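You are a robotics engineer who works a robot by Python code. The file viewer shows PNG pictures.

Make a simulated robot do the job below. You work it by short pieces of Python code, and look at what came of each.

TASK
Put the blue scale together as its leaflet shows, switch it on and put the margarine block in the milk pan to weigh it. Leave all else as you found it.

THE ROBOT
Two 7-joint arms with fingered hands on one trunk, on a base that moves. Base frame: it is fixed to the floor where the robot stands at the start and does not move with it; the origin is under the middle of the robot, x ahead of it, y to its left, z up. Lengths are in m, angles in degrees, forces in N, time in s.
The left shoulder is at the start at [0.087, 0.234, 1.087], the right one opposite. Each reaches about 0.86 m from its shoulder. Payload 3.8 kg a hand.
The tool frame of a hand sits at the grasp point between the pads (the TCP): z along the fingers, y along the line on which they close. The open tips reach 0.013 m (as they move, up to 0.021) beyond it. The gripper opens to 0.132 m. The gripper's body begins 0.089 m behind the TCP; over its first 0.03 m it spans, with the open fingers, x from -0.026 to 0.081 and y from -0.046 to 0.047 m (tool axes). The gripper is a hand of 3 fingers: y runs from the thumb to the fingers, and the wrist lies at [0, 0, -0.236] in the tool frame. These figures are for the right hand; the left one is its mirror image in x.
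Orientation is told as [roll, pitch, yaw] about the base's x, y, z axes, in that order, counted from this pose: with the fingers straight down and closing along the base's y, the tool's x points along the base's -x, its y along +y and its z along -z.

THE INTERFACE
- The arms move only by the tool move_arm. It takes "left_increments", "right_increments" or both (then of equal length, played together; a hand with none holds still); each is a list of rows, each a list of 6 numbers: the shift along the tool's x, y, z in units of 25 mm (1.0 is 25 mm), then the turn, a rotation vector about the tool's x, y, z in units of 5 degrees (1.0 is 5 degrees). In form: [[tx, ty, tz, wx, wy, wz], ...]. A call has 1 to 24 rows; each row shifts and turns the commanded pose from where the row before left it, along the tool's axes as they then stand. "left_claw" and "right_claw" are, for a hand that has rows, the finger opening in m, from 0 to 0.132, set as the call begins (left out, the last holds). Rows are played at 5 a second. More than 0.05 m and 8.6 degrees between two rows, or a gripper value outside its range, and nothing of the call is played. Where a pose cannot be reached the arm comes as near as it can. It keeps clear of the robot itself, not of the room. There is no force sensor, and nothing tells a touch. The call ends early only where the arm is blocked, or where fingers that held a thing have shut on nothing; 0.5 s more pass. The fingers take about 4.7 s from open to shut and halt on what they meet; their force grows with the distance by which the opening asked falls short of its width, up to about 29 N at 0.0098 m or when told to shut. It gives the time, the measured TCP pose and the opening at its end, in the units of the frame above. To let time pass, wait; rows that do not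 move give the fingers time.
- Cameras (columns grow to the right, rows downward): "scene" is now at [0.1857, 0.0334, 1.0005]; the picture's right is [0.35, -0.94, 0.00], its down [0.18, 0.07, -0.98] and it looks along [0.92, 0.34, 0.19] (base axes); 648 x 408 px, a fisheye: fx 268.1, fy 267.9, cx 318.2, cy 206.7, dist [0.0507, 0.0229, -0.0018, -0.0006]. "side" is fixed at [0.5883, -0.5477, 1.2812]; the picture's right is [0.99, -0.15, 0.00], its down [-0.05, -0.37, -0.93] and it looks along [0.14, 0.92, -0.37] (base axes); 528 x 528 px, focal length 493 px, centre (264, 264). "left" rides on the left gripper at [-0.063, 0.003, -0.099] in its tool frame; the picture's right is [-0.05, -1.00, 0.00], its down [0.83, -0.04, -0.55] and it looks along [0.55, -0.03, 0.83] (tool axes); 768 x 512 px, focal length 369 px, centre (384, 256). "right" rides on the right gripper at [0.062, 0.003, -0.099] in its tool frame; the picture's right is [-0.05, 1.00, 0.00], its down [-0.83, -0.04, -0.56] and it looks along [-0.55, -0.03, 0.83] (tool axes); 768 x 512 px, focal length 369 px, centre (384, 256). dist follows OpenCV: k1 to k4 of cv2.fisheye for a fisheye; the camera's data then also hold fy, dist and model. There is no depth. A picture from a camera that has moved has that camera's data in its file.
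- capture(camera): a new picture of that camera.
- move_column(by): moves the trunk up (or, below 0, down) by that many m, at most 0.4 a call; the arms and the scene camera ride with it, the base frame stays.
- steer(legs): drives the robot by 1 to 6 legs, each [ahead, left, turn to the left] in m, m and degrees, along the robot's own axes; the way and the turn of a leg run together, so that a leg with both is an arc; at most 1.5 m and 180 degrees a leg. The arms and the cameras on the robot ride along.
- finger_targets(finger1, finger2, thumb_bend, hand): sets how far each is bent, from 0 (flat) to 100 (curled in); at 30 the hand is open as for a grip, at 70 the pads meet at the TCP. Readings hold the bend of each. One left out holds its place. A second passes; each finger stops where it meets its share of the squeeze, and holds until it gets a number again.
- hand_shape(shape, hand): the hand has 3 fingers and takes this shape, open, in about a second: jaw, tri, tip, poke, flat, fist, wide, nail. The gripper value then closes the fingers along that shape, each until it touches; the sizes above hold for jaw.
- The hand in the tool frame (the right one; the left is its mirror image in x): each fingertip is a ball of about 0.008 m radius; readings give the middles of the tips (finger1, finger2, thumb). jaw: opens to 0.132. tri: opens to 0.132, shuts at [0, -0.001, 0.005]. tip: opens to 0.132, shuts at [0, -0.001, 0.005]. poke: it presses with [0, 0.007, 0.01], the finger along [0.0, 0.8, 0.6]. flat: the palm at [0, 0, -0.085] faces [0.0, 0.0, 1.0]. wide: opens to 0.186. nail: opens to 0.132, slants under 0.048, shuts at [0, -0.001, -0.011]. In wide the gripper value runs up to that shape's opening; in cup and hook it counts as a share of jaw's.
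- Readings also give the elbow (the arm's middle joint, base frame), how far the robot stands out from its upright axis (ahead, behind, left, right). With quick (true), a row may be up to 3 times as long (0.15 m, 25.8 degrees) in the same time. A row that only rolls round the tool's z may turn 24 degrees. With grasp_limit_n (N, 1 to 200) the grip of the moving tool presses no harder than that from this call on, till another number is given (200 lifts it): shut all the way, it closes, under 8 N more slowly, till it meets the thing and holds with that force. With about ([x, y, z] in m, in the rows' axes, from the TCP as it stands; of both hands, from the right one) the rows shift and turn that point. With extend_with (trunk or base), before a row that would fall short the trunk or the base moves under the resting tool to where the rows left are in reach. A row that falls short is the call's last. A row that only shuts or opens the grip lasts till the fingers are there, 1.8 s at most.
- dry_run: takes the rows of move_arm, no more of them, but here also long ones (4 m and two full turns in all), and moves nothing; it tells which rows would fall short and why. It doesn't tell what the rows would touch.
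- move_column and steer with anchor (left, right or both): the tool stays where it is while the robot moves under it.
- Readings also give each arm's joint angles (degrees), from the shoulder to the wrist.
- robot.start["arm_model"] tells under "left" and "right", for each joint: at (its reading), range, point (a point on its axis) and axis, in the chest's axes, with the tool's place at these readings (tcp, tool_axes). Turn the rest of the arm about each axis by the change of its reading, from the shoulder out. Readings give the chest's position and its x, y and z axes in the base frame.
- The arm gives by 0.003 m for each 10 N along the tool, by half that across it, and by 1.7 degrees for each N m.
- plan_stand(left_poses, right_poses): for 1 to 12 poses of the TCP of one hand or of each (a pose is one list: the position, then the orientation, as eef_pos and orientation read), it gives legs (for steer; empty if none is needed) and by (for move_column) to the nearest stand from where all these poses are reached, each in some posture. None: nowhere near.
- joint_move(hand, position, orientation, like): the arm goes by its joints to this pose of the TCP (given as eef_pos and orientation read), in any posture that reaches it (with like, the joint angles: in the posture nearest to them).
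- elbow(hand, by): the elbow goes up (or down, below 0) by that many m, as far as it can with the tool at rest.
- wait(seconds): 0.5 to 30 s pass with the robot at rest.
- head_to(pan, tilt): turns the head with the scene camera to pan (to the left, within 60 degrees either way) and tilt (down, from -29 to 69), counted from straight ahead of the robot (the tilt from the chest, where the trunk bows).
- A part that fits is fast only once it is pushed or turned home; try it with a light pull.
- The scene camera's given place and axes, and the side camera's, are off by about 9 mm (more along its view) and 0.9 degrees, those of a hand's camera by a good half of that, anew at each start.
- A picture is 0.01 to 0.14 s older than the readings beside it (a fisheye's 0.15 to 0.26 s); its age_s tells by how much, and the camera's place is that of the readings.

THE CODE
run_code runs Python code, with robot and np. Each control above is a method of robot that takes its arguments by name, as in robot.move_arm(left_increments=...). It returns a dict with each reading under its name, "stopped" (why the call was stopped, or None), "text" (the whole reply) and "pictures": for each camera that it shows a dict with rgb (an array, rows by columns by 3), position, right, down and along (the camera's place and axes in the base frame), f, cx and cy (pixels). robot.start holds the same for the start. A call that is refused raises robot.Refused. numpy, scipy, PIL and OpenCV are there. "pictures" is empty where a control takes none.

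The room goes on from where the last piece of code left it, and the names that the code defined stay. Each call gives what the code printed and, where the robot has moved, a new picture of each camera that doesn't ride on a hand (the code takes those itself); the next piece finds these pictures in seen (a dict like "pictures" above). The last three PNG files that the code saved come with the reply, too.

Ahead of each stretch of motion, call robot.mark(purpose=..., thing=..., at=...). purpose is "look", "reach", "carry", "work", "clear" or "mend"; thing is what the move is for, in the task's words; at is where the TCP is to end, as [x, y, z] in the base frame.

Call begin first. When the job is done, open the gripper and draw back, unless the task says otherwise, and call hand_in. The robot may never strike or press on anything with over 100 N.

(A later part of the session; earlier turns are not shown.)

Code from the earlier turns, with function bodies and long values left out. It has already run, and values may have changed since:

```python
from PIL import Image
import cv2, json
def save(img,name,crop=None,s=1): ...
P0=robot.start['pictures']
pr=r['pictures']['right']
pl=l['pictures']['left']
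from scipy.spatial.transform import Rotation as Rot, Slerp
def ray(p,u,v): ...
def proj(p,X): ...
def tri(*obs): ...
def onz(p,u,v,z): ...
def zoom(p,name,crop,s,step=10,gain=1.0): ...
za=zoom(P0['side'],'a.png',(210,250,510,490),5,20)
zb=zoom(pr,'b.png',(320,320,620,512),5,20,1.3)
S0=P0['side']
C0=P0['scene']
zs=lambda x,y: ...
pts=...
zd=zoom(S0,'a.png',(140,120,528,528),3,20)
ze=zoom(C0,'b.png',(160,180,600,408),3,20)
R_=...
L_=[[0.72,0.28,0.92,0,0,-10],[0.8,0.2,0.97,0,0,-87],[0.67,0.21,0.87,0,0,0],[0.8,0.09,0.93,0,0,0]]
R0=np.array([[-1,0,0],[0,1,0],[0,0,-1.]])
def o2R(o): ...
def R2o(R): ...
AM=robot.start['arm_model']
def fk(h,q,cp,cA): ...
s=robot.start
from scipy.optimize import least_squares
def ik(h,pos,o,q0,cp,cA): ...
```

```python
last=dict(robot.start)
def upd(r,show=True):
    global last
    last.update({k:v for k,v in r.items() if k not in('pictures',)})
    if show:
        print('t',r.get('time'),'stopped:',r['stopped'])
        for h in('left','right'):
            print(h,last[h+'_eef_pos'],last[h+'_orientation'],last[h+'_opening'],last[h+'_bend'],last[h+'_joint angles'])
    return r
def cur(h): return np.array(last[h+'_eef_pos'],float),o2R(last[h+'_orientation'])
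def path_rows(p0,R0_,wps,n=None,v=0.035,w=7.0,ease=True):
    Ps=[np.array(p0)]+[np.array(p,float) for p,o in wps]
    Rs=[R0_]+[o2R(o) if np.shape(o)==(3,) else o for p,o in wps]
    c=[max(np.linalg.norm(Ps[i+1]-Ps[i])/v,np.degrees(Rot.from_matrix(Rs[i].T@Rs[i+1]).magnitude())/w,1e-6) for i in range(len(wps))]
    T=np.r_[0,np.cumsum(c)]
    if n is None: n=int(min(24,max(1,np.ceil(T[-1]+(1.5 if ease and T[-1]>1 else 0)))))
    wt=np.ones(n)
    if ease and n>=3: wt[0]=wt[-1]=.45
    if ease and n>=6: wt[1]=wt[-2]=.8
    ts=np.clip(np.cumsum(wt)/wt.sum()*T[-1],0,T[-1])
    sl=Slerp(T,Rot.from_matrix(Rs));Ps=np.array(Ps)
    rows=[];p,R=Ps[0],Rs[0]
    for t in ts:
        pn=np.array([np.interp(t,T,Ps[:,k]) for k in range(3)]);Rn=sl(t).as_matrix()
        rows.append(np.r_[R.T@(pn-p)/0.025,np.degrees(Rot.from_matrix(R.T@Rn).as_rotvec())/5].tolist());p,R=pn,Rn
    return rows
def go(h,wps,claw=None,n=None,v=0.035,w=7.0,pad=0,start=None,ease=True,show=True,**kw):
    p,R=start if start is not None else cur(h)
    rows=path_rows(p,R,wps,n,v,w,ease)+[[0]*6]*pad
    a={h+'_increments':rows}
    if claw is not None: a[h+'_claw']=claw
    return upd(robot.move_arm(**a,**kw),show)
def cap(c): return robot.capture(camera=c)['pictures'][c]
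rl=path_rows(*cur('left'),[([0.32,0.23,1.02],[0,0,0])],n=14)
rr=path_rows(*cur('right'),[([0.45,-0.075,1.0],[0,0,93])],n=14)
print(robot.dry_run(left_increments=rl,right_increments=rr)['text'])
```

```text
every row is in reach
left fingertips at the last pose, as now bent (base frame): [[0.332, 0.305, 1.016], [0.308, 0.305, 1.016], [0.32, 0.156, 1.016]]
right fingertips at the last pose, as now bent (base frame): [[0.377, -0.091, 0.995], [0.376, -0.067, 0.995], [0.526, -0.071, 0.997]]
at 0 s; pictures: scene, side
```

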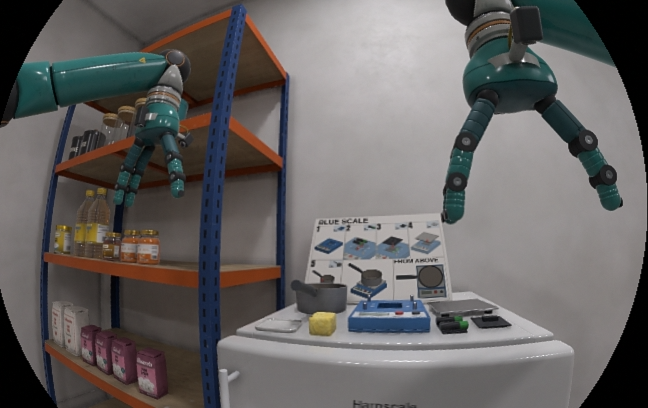

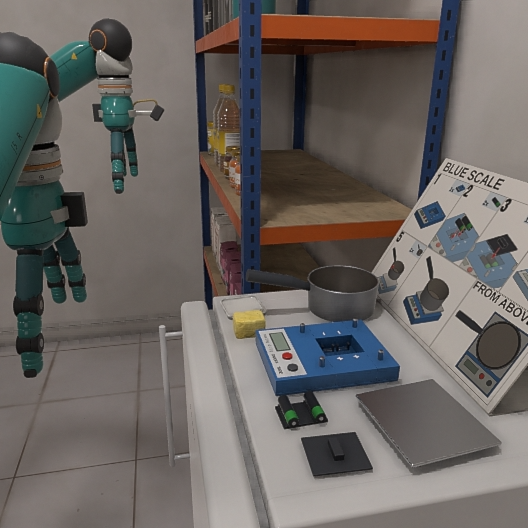

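```python
robot.mark(purpose='reach',thing='battery',at=[0.735,-0.035,1.0])
rr=path_rows(*cur('right'),[([0.465,-0.075,1.0],[0,0,93])],n=14)
upd(robot.move_arm(left_increments=rl,right_increments=rr,left_claw=0.07,right_claw=0.11))
r=upd(robot.steer(legs=[[0.27,0.04,0]]));print(r['text'])
p1=cap('right');save(p1['rgb'],'a.png',None,2)
```

```text
t 3.3 stopped: None
left [0.32, 0.2311, 1.0199] [0.1, -0.2, -0.1] 0.0702 [49.0, 49.0, 48.0] [117.0, 92.2, -52.1, 136.0, -55.5, 100.9, -12.9]
right [0.4661, -0.0767, 1.0] [-0.3, -0.1, 92.8] 0.1096 [37.0, 37.0, 37.0] [123.0, 54.8, -66.4, 102.2, 106.6, -100.8, -105.2]
t 5.6 stopped: None
left [0.587, 0.2737, 1.021] [0.1, -0.1, 0.3] 0.0702 [49.0, 49.0, 48.0] [116.9, 92.2, -52.2, 135.9, -55.5, 100.9, -12.9]
right [0.7336, -0.0331, 1.0005] [-0.2, -0.1, 92.9] 0.1096 [37.0, 37.0, 37.0] [123.0, 54.7, -66.4, 102.3, 106.5, -100.8, -105.0]
time: 5.6
left_eef_pos: [0.587, 0.2737, 1.021]
left_orientation: [0.1, -0.1, 0.3]
left_opening: 0.0702
left_shape: jaw
left_bend: [49.0, 49.0, 48.0]
left_fingertips: [[-0.0115, 0.0433, 0.006], [0.0121, 0.0434, 0.0058], [0.0, -0.0442, 0.0037]]
left_joint angles: [116.9, 92.2, -52.2, 135.9, -55.5, 100.9, -12.9]
left_elbow: [0.4991, 0.5505, 1.1829]
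right_eef_pos: [0.7336, -0.0331, 1.0005]
right_orientation: [-0.2, -0.1, 92.9]
right_opening: 0.1096
right_shape: jaw
right_bend: [37.0, 37.0, 37.0]
right_fingertips: [[0.0114, 0.063, 0.0061], [-0.0122, 0.0627, 0.0055], [-0.0001, -0.0634, 0.0034]]
right_joint angles: [123.0, 54.7, -66.4, 102.3, 106.5, -100.8, -105.0]
right_elbow: [0.6445, -0.3128, 1.1714]
trunk travel left (down, up): [-0.379, 0.102]
robot x, y, heading: [0.2658, 0.0392, 0.2]
stands out: [0.544, 0.28, 0.57, 0.417]
chest position: [0.3081, 0.0415, 1.0786]
chest axes: [[0.896, 0.0034, -0.4441], [-0.0038, 1.0, 0.0], [0.444, 0.0017, 0.896]]
head pan, tilt: [20.4, -10.9]
at 6 s; pictures: scene, side, a.png
```

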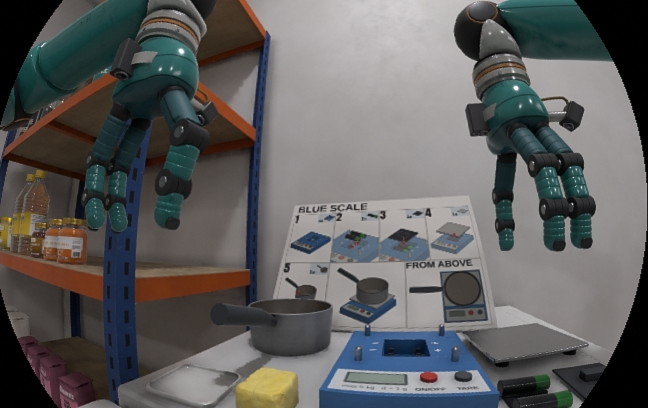

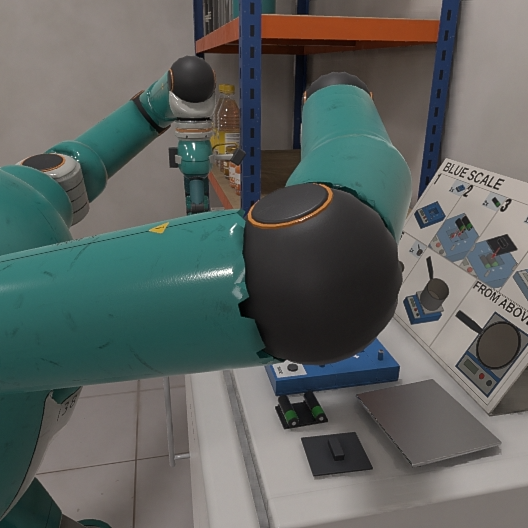

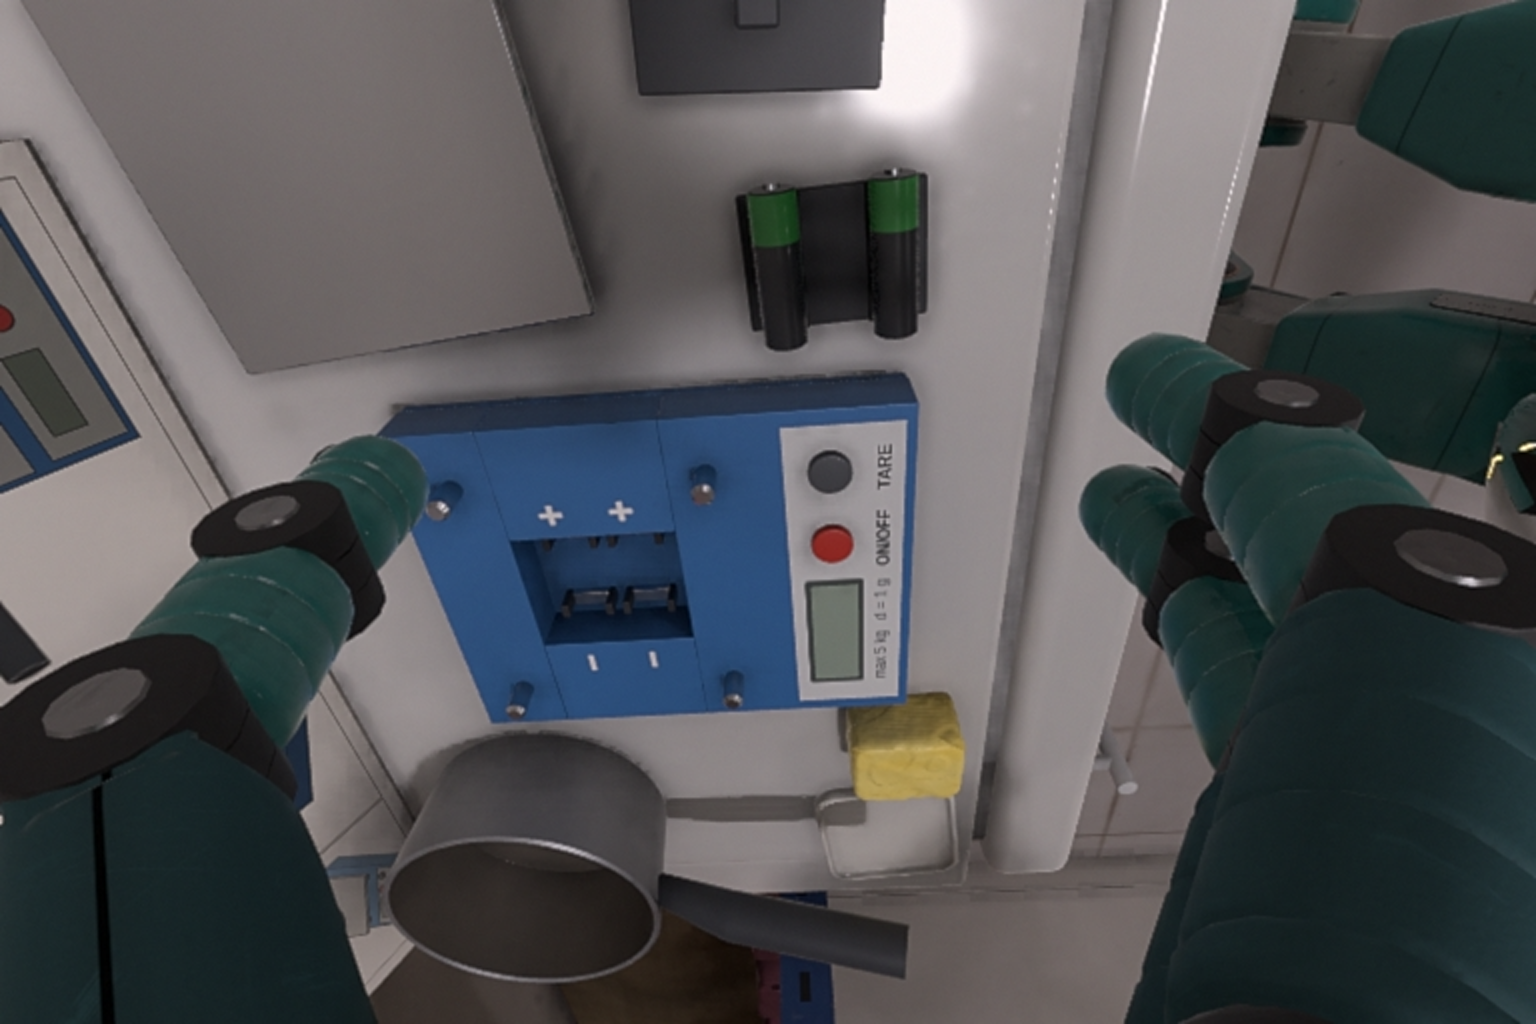

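```python
robot.mark(purpose='look',thing='blue scale',at=last['right_eef_pos'])
r=upd(robot.head_to(pan=3,tilt=12));print(r['head pan, tilt'])
c1=cap('scene');print({a:b for a,b in c1.items() if a!='rgb'})
z1=zoom(p1,'a.png',(235,235,385,375),9,10,1.5)
z2=zoom(p1,'b.png',(350,70,480,190),9,10,1.5)
z3=zoom(c1,'c.png',(120,80,540,340),4,20)
```

```text
t 6.8 stopped: None
left [0.5869, 0.2738, 1.0212] [0.1, -0.2, 0.4] 0.0702 [49.0, 49.0, 48.0] [116.9, 92.2, -52.2, 135.9, -55.5, 100.9, -12.9]
right [0.7335, -0.0332, 1.0008] [-0.2, -0.1, 92.9] 0.1096 [37.0, 37.0, 37.0] [123.0, 54.8, -66.4, 102.3, 106.6, -100.8, -105.0]
[3.0, 12.0]
{'position': array([0.4686, 0.0475, 0.959 ]), 'right': array([ 0.0565, -0.9984,  0.    ]), 'down': array([-0.2068, -0.0117, -0.9783]), 'along': array([ 0.9767,  0.0552, -0.2072]), 'f': 268.1, 'cx': 318.2, 'cy': 206.7, 'fy': 267.9, 'dist': array([ 0.0507,  0.0229, -0.0018, -0.0006]), 'model': 'fisheye', 'age_s': 0.192}
at 7 s; pictures: scene, side, a.png, b.png, c.png
```

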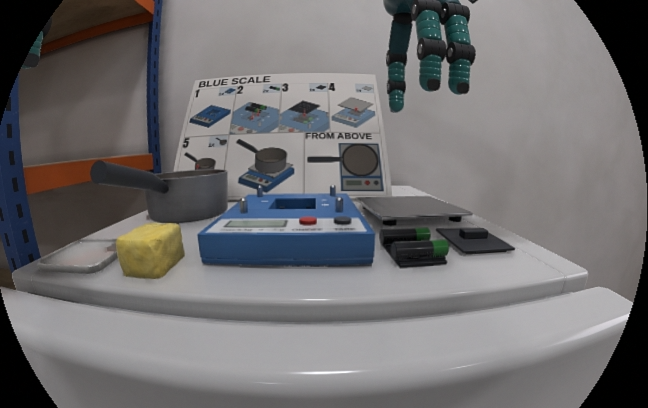

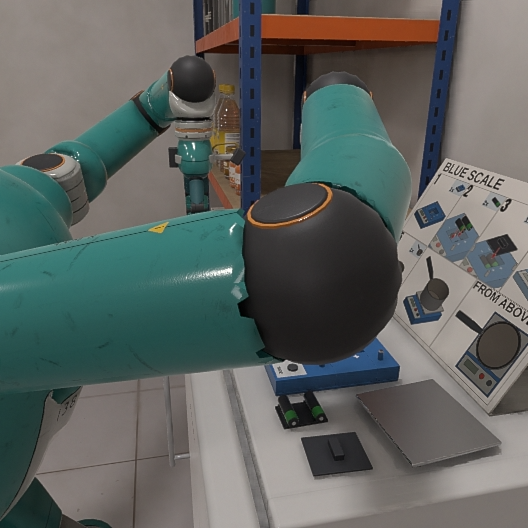

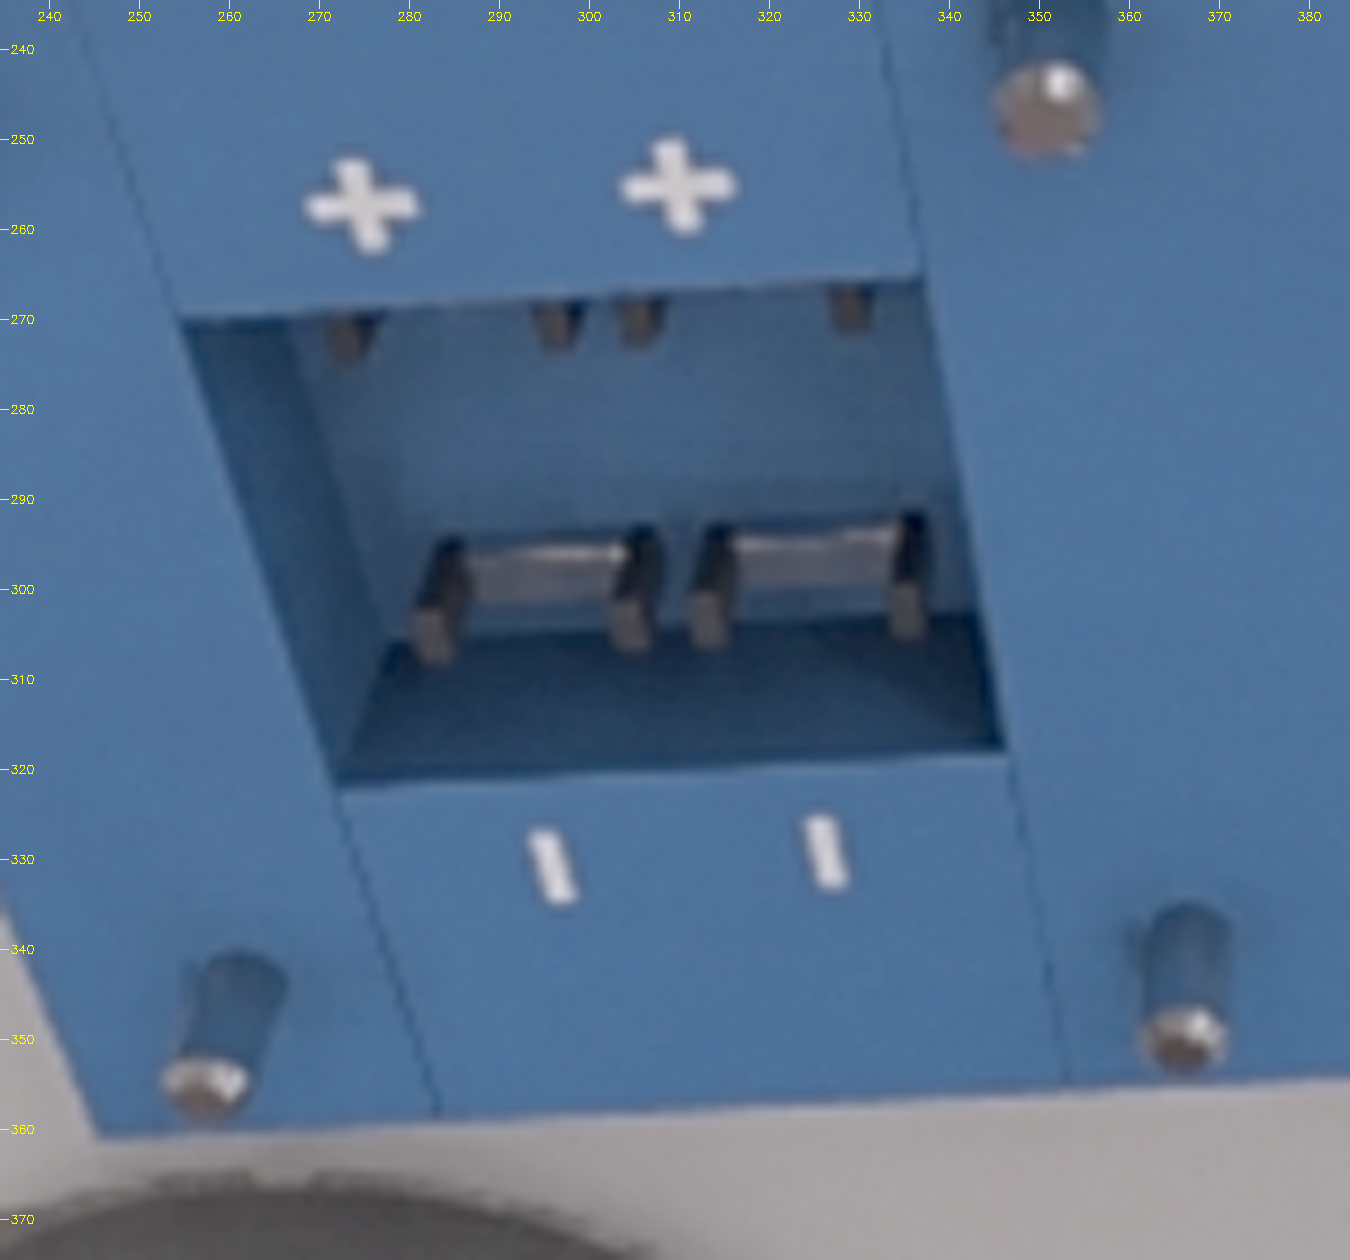

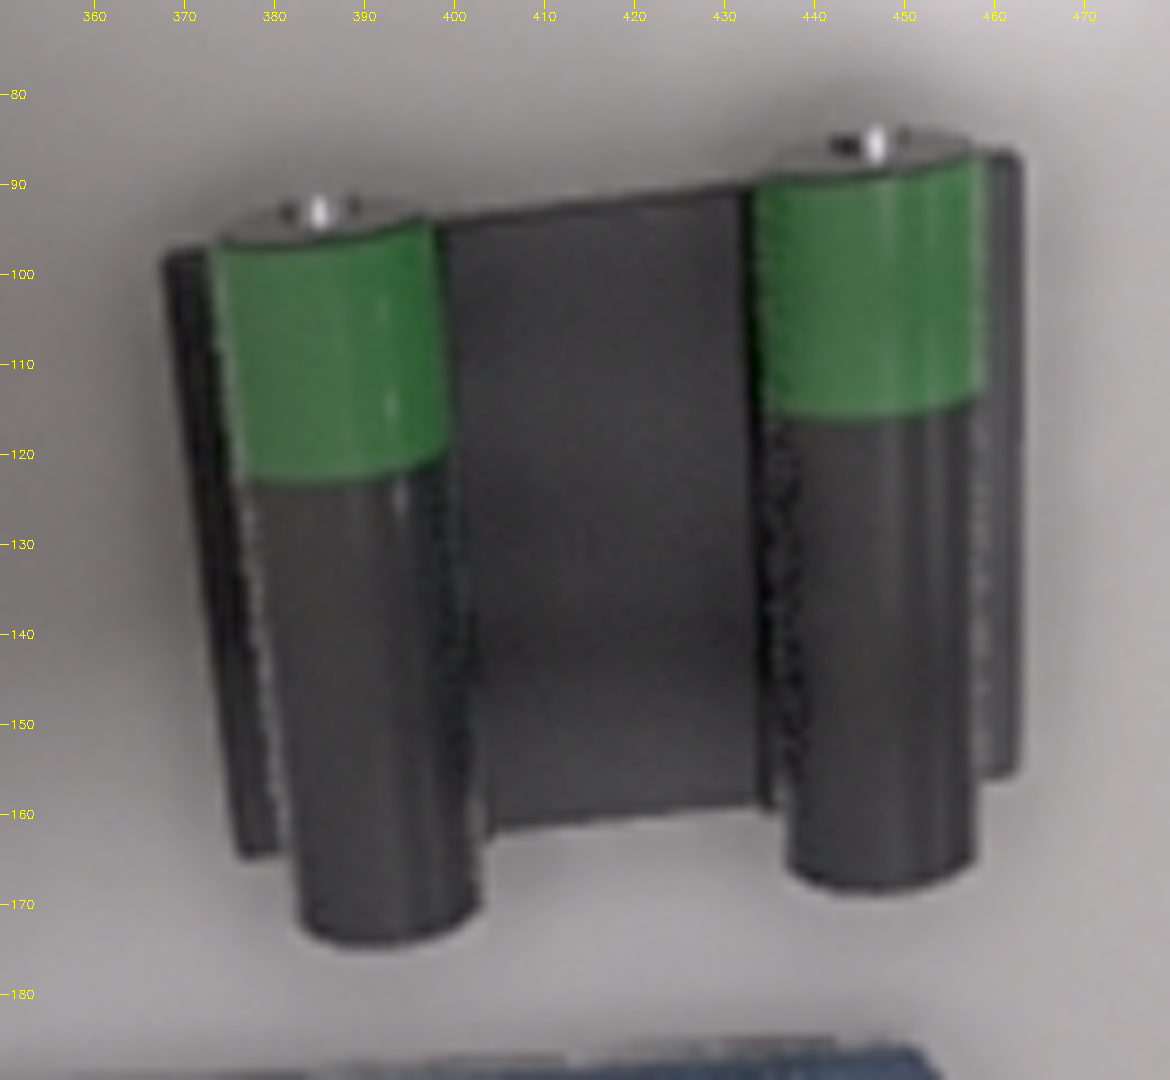

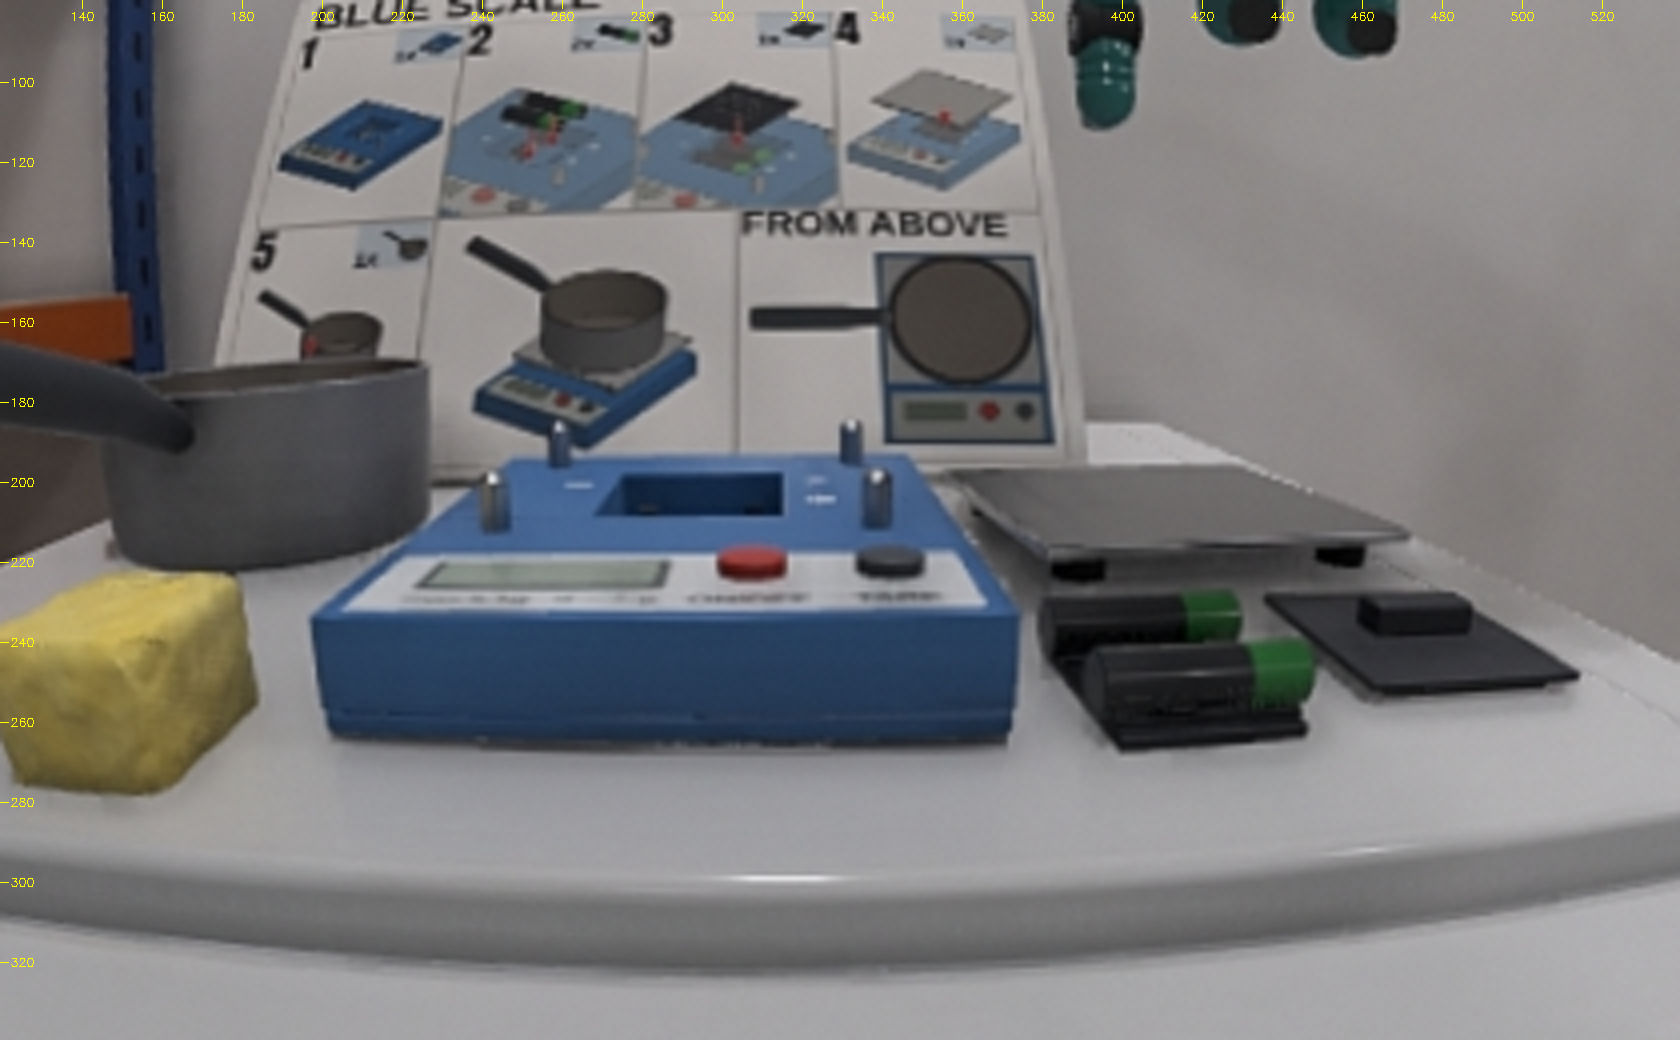

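```python
h2=lambda x,y:((x+.5)/2-.5,(y+.5)/2-.5)
PICS={'S0':(S0,'side'),'C0':(C0,'scene'),'pr':(pr,'right'),'p1':(p1,'right'),'c1':(c1,'scene')}
OBS=[]
for k,(a,b,c) in pts.items():
    OBS.append((k,'S0',za(*a)))
    if b: OBS.append((k,'pr',zb(*b)))
    if c: OBS.append((k,'C0',zs(*c)))
for k,uv in {'scale FR top':h2(917,403),'scale FR bot':h2(907,374),'scale FL top':h2(906,704),'scale BL top':z1(97,1138),'red':h2(832,545),'grey':h2(830,473),
 'pinFR top':z1(1048,115),'pinBR top':h2(438,510),'pinFL top':z1(1183,1050),'pinBL top':z1(205,1096),'bay FR':z1(924,277),'bay BR':z1(178,318),'bay BL':z1(335,790),'bay FL':z1(1009,752),
 'cover FL':h2(881,86),'cover BL':h2(639,95),'plate FL':h2(591,314),'plate BL':h2(248,373),'bat1 +':z2(868,143),'bat2 +':z2(320,211),
 'plusF':z1(678,186),'plusB':z1(363,205),'minF':z1(827,852),'minB':z1(553,866)}.items(): OBS.append((k,'p1',uv))
for k,uv in {'plusF':(650,542),'plusB':(731,533),'minF':(570,417),'minB':(645,411),'scale BL top':(754,347)}.items(): OBS.append((k,'S0',za(*uv)))
for k,uv in {'plusF':(914,529),'plusB':(909,590),'minF':(1239,507),'minB':(1224,568)}.items(): OBS.append((k,'pr',zb(*uv)))
for k,uv in {'scale FR top':(1019,613),'scale FR bot':(1012,735),'scale FL top':(312,616),'scale BR top':(908,455),'scale BL top':(511,460),'red':(752,557),'grey':(890,556),
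 'pinFR top':(878,472),'pinBR top':(851,422),'pinFL top':(492,474),'pinBL top':(559,424),'bay FR':(784,515),'bay BR':(783,473),'bay BL':(624,474),'bay FL':(594,517),
 'cover FL':(1374,688),'cover FR':(1579,674),'cover BL':(1264,595),'plate FL':(1046,548),'plate FR':(1411,537),'plate BL':(941,470),'plate BR':(1229,464),'plusF':(820,498)}.items(): OBS.append((k,'c1',z3(*uv)))
def tips(h,st=None):
    st=st or last
    return np.array(st[h+'_eef_pos'])+np.array(st[h+'_fingertips'])@o2R(st[h+'_orientation']).T
st1=dict(last)
def circ(p,X,name,crop,s,r=0.008,gain=1.4):
    zoom(p,name,crop,s,20,gain);im=np.array(Image.open(name))
    for x in np.atleast_2d(X):
        o=np.array(p['position']);d=(x-o)/np.linalg.norm(x-o);a=np.cross(d,[0,0,1]);a/=np.linalg.norm(a);b=np.cross(d,a)
        t=np.linspace(0,6.29,40)[:,None];uv=proj(p,x+r*(a*np.cos(t)+b*np.sin(t)))
        cv2.polylines(im,[((uv-crop[:2]+.5)*s).astype(np.int32)],True,(255,0,0),1)
    Image.fromarray(im).save(name)
circ(p1,tips('right'),'a.png',(120,140,660,320),3)
circ(c1,tips('right'),'b.png',(370,40,490,130),8)
circ(S0,np.vstack([tips('right',robot.start),tips('left',robot.start)]),'c.png',(0,150,160,390),5)
```

```text
at 7 s; pictures: a.png, b.png, c.png
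```

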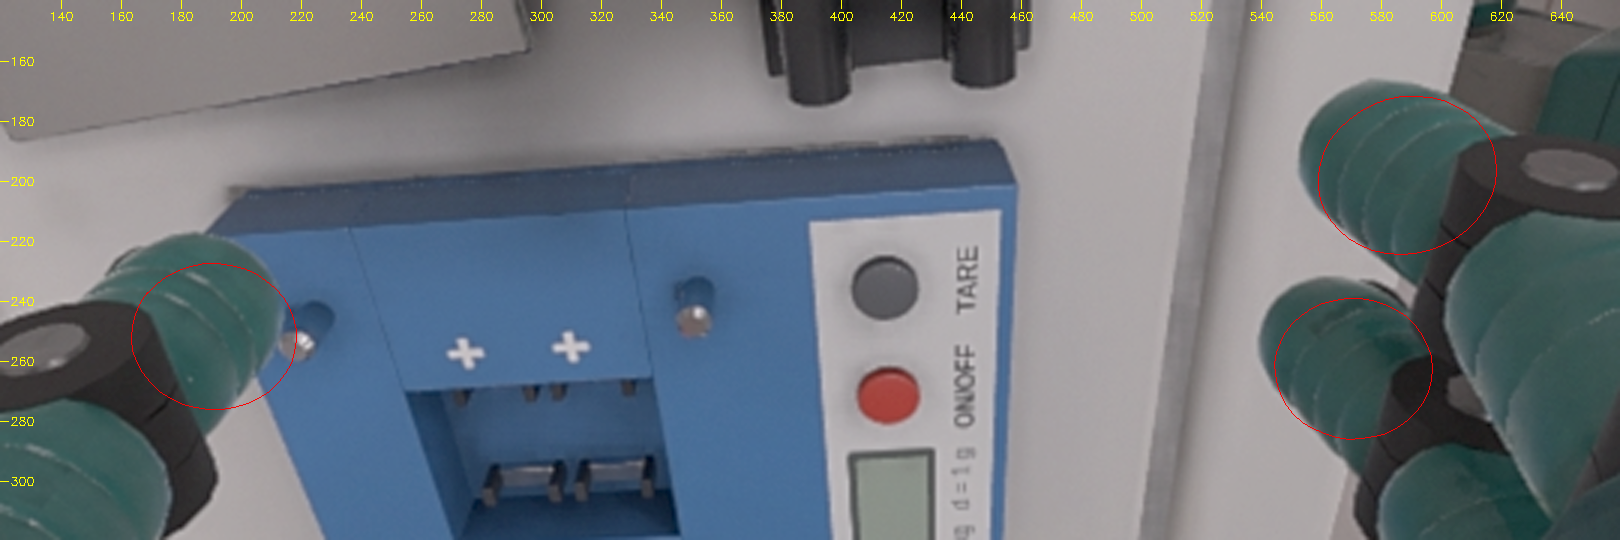

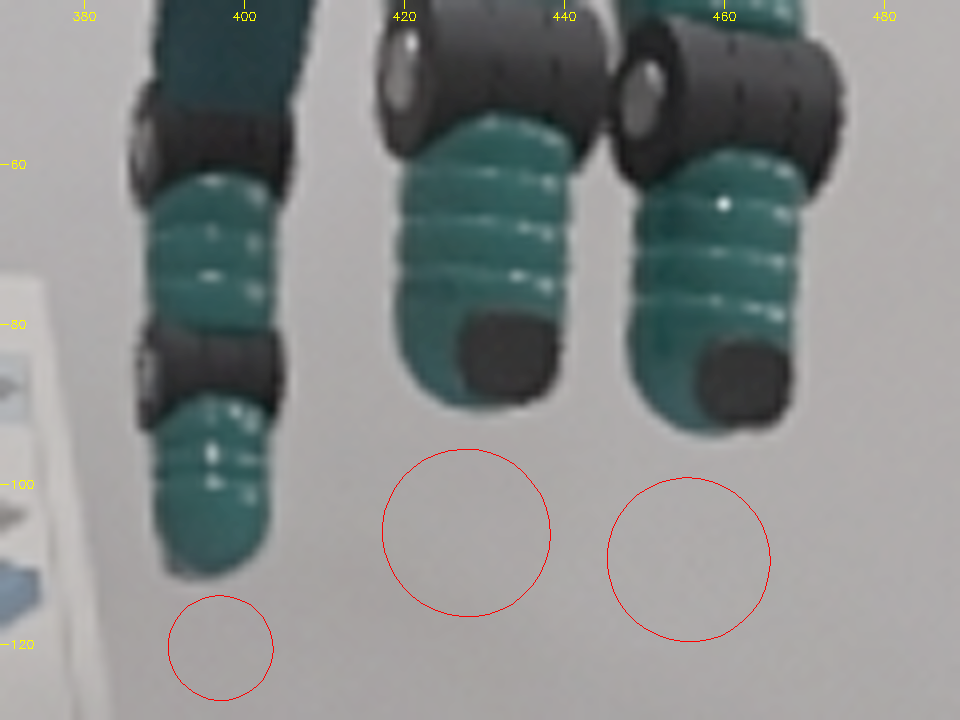

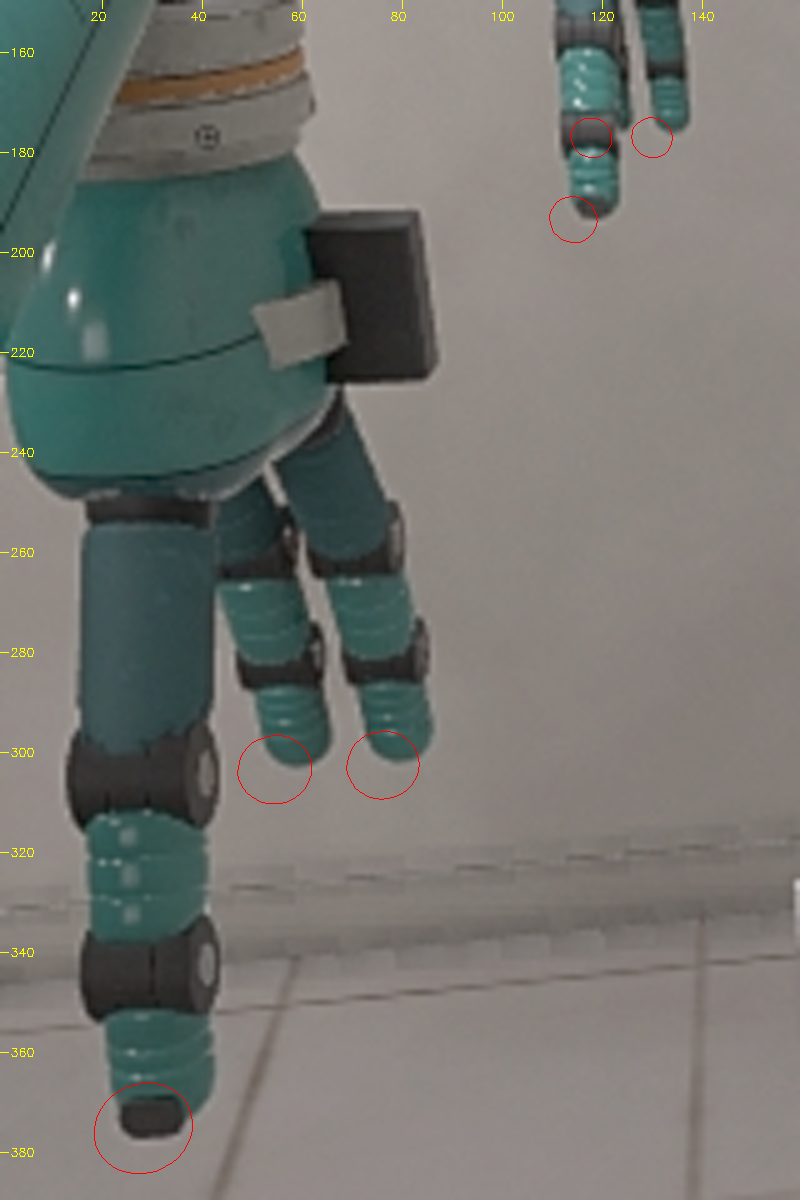

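```python
def zf(c,s): return lambda x,y:(c[0]+(x+.5)/s-.5,c[1]+(y+.5)/s-.5)
KN=[]
T=tips('right',st1)
for X,d in zip(T,[(-17,-14),(-15,-19),(-16,-28)]): KN.append((X,'p1',tuple(proj(p1,X)[0]+np.array(d)/3),1.5))
for X,uv in zip(T,[(710,353),(478,326),(211,524)]): KN.append((X,'c1',zf((370,40),8)(*uv),1.0))
for X,uv in zip(tips('right',robot.start),[(297,735),(399,730),(160,1088)]): KN.append((X,'S0',zf((0,150),5)(*uv),1.0))
for X,uv in zip(tips('left',robot.start)[[0,2]],[(671,111),(596,195)]): KN.append((X,'S0',zf((0,150),5)(*uv),1.0))
CAL={k:np.zeros(6) for k in('side','scene','right','left')}
def corr(p,c,e=None):
    q=dict(p);A=np.array([p['right'],p['down'],p['along']]).T
    if e is not None: c=c+e
    q['position']=np.array(p['position'])+A@c[:3];B=A@Rot.from_rotvec(c[3:]).as_matrix()
    q['right'],q['down'],q['along']=B.T;return q
SAMEZ=[['scale FR top','scale FL top','scale BR top','scale BL top','bay FR','bay BR','bay BL','bay FL','plusF','plusB','minF','minB'],['pinFR top','pinBR top','pinFL top','pinBL top'],['cover FR','cover FL','cover BL','cover BR'],['plate FR','plate FL','plate BL','plate BR']]
def BA():
    global PT,EP
    names=sorted({o[0] for o in OBS});cams=list(CAL);pk=list(PICS)
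    X0=np.array([tri(*[(corr(PICS[p][0],CAL[PICS[p][1]]),*uv) for k,p,uv in OBS if k==n])[0] for n in names])
    x0=np.r_[np.concatenate([CAL[c] for c in cams]),np.zeros(6*len(pk)),X0.ravel()]
    idx={p:([names.index(k) for k,q,uv in OBS if q==p],np.array([uv for k,q,uv in OBS if q==p])) for p in pk}
    def un(x): return x[:24].reshape(4,6),x[24:24+6*len(pk)].reshape(-1,6),x[24+6*len(pk):].reshape(-1,3)
    def f(x):
        C,E,X=un(x);r=[]
        for j,p in enumerate(pk):
            q=corr(PICS[p][0],C[cams.index(PICS[p][1])],E[j])
            if len(idx[p][0]): r.append(((proj(q,X[idx[p][0]])-idx[p][1])/0.4).ravel())
            for Xk,pp,uv,sg in KN:
                if pp==p: r.append((proj(q,Xk)[0]-uv)/sg)
        r.append((C/np.array([.007,.007,.009,.012,.012,.012])).ravel());r.append((E/np.array([.0005]*3+[.0015]*3)).ravel())
        for g in SAMEZ:
            z=X[[names.index(k) for k in g],2];r.append((z-z.mean())/0.0003)
        return np.concatenate(r)
    s=least_squares(f,x0,loss='soft_l1',x_scale=0.001);C,E,X=un(s.x)
    for c,v in zip(cams,C): CAL[c]=v;print(c,v[:3],np.degrees(v[3:]))
    EP=dict(zip(pk,E));PT=dict(zip(names,X));print('rms',np.sqrt(np.mean(s.fun**2)),np.abs(s.fun).max())
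BA()
for k,v in PT.items(): print(k,v)
print(EP)
def cp_(k): return corr(PICS[k][0],CAL[PICS[k][1]],EP[k])
```

```text
side [-0.0019  0.0024 -0.0002] [-0.2294 -0.2487 -0.6857]
scene [0.0044 0.0104 0.017 ] [-0.7899  0.1118  0.2006]
right [ 0.0018  0.0026 -0.0002] [ 0.0256 -0.0995 -0.2694]
left [ 0.  0. -0.] [-0.  0. -0.]
rms 0.8231888966273625 7.945289662581558
bat1 + [ 0.6962 -0.0569  0.8619]
bat2 + [ 0.7323 -0.0527  0.8624]
bay BL [0.8245 0.1192 0.8791]
bay BR [0.8286 0.0667 0.8791]
bay FL [0.7628 0.1144 0.8792]
bay FR [0.7668 0.0621 0.8792]
cover BL [ 0.7705 -0.076   0.8556]
cover BR [ 0.7721 -0.1365  0.8554]
cover FL [ 0.7007 -0.0782  0.8552]
cover FR [ 0.7029 -0.1381  0.8552]
grey [0.7116 0.0351 0.8827]
minB [0.8059 0.1289 0.8793]
minF [0.7804 0.1267 0.8794]
pinBL top [0.8367 0.1437 0.8937]
pinBR top [0.844  0.0439 0.8934]
pinFL top [0.7469 0.1371 0.8936]
pinFR top [0.7543 0.0371 0.8935]
plate BL [0.9112 0.0072 0.8643]
plate BR [ 0.9356 -0.1249  0.8643]
plate FL [ 0.7907 -0.0141  0.8643]
plate FR [ 0.8137 -0.1468  0.8641]
plusB [0.8115 0.0549 0.8794]
plusF [0.786  0.0529 0.8795]
red [0.7093 0.0655 0.8828]
scale BL top [0.856  0.1675 0.8789]
scale BR top [0.8667 0.0241 0.8791]
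scale FL top [0.6727 0.1526 0.8791]
scale FR bot [0.6837 0.0107 0.8539]
scale FR top [0.6839 0.0105 0.879 ]
{'S0': array([-0.    ,  0.    , -0.    , -0.0001, -0.0001, -0.0001]), 'C0': array([ 0.    ,  0.    ,  0.0001, -0.0001,  0.0001,  0.0003]), 'pr': array([-0.0001,  0.0001, -0.    , -0.0007, -0.0002, -0.0008]), 'p1': array([ 0.0002, -0.0001,  0.    ,  0.0007,  0.0001,  0.0007]), 'c1': array([-0.    , -0.    , -0.    , -0.    , -0.    , -0.0003])}
at 7 s; pictures: none, as the robot has not moved
```

```python
SC=np.mean([PT[k] for k in SAMEZ[1]],0);SC[2]=0;YS=4.3
Rs=Rot.from_euler('z',YS,degrees=True).as_matrix()
loc=lambda X:Rs.T@(np.array(X)-SC)
glob=lambda x:SC+Rs@np.array(x,float)
q1=cp_('p1')
for z in (0.864,0.867,0.870):
    print(z,[loc(onz(q1,*z1(*uv),z))[:2] for uv in [(434,635),(630,622),(709,618),(908,610),(347,340),(558,326),(640,323),(853,309)]])
for z in (0.855,0.857,0.859,0.861): print('floor',z,loc(onz(q1,*z1(388,642),z)),loc(onz(q1,*z1(545,573),z)),loc(onz(q1,*z1(452,537),z)))
print([loc(PT[k]) for k in('bay FR','bay BL','plusF','plusB')])
for a,b,c,d in [((752,168),(985,146),(787,858),(978,846)),((214,232),(436,208),(295,915),(483,900))]:
    A,B,C_,D=[onz(q1,*z2(*u),0.8622) for u in(a,b,c,d)]
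    e1=(A+B)/2;e2=(C_+D)/2;print(e1,e2,(e1+e2)/2,np.linalg.norm(e1-e2),np.linalg.norm(A-B),np.degrees(np.arctan2(*(e2-e1)[[1,0]])))
```

```text
0.864 [array([0.0245, 0.0219]), array([0.0057, 0.0216]), array([-0.0018,  0.0216]), array([-0.0205,  0.0219]), array([ 0.0244, -0.0125]), array([ 0.0055, -0.0127]), array([-0.0018, -0.0126]), array([-0.0207, -0.0128])]
0.867 [array([0.0232, 0.0194]), array([0.0047, 0.019 ]), array([-0.0027,  0.019 ]), array([-0.0212,  0.0193]), array([ 0.0231, -0.0146]), array([ 0.0044, -0.0148]), array([-0.0028, -0.0147]), array([-0.0215, -0.0149])]
0.87 [array([0.0219, 0.0168]), array([0.0036, 0.0165]), array([-0.0037,  0.0165]), array([-0.022 ,  0.0168]), array([ 0.0218, -0.0167]), array([ 0.0034, -0.017 ]), array([-0.0037, -0.0168]), array([-0.0222, -0.017 ])]
floor 0.855 [0.033  0.0302 0.855 ] [0.0159 0.0225 0.855 ] [0.0239 0.0175 0.855 ]
floor 0.857 [0.0321 0.0285 0.857 ] [0.0151 0.0209 0.857 ] [0.023  0.0159 0.857 ]
floor 0.859 [0.0312 0.0268 0.859 ] [0.0144 0.0193 0.859 ] [0.0222 0.0143 0.859 ]
floor 0.861 [0.0303 0.0251 0.861 ] [0.0136 0.0176 0.861 ] [0.0214 0.0127 0.861 ]
[array([-0.0307, -0.0261,  0.8792]), array([0.0311, 0.0265, 0.8791]), array([-0.0123, -0.0367,  0.8795]), array([ 0.0133, -0.0366,  0.8794])]
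[ 0.6962 -0.056   0.8622] [ 0.6906 -0.0088  0.8622] [ 0.6934 -0.0324  0.8622] 0.04754387473065385 0.015279582888055082 96.70737904596217
[ 0.732  -0.052   0.8622] [ 0.727  -0.0043  0.8622] [ 0.7295 -0.0282  0.8622] 0.04793521326312393 0.014865782194822678 96.004575287317
at 7 s; pictures: none, as the robot has not moved
```

```python
B1=np.array([0.6934,-0.0329,0.8622]);B2=np.array([0.7295,-0.0287,0.8622])
robot.mark(purpose='reach',thing='first battery',at=[B1[0],B1[1],0.870])
go('right',[([B1[0],B1[1],0.93],[0,0,96.4]),([B1[0],B1[1],0.895],[0,0,96.4])],claw=0.024,n=14)
def snap(name,c='right'):
    r=robot.capture(camera=c);p=r['pictures'][c];SN[name]=(p,c,dict(last));return corr(p,CAL[c])
SN={}
q=snap('p2');c=snap('c2','scene');print(last['right_fingertips'],last['chest position'])
def batline(p,name,ctr,yaw,crop,s,gain=1.5,h='right'):
    circ(p,tips(h),name,crop,s,gain=gain);im=np.array(Image.open(name))
    a=np.array([np.cos(np.radians(yaw)),np.sin(np.radians(yaw)),0]);b=np.cross(a,[0,0,1]);t=np.linspace(0,6.29,40)[:,None]
    for ct in np.atleast_2d(ctr):
      for e in(-0.0235,0.0245):
        uv=proj(p,ct+a*e+0.0072*(b*np.cos(t)+np.array([0,0,1])*np.sin(t)))
        cv2.polylines(im,[((uv-crop[:2]+.5)*s).astype(np.int32)],True,(0,255,255),1)
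    Image.fromarray(im).save(name)
batline(q,'a.png',[B1,B2],96.4,(230,60,530,330),4)
batline(c,'b.png',[B1,B2],96.4,(350,150,500,290),7)
```

```text
t 10.1 stopped: None
left [0.5868, 0.2738, 1.0212] [0.1, -0.2, 0.4] 0.0702 [49.0, 49.0, 48.0] [116.9, 92.2, -52.2, 135.9, -55.6, 100.9, -13.0]
right [0.6935, -0.033, 0.8949] [0.0, 0.0, 96.3] 0.0255 [63.0, 63.0, 62.0] [112.9, 55.5, -70.9, 116.6, 97.2, -91.1, -99.5]
[[0.0118, 0.0197, 0.0051], [-0.0119, 0.0198, 0.0047], [-0.0003, -0.0211, 0.0043]] [0.3078, 0.0416, 1.0788]
at 10 s; pictures: scene, side, a.png, b.png
```

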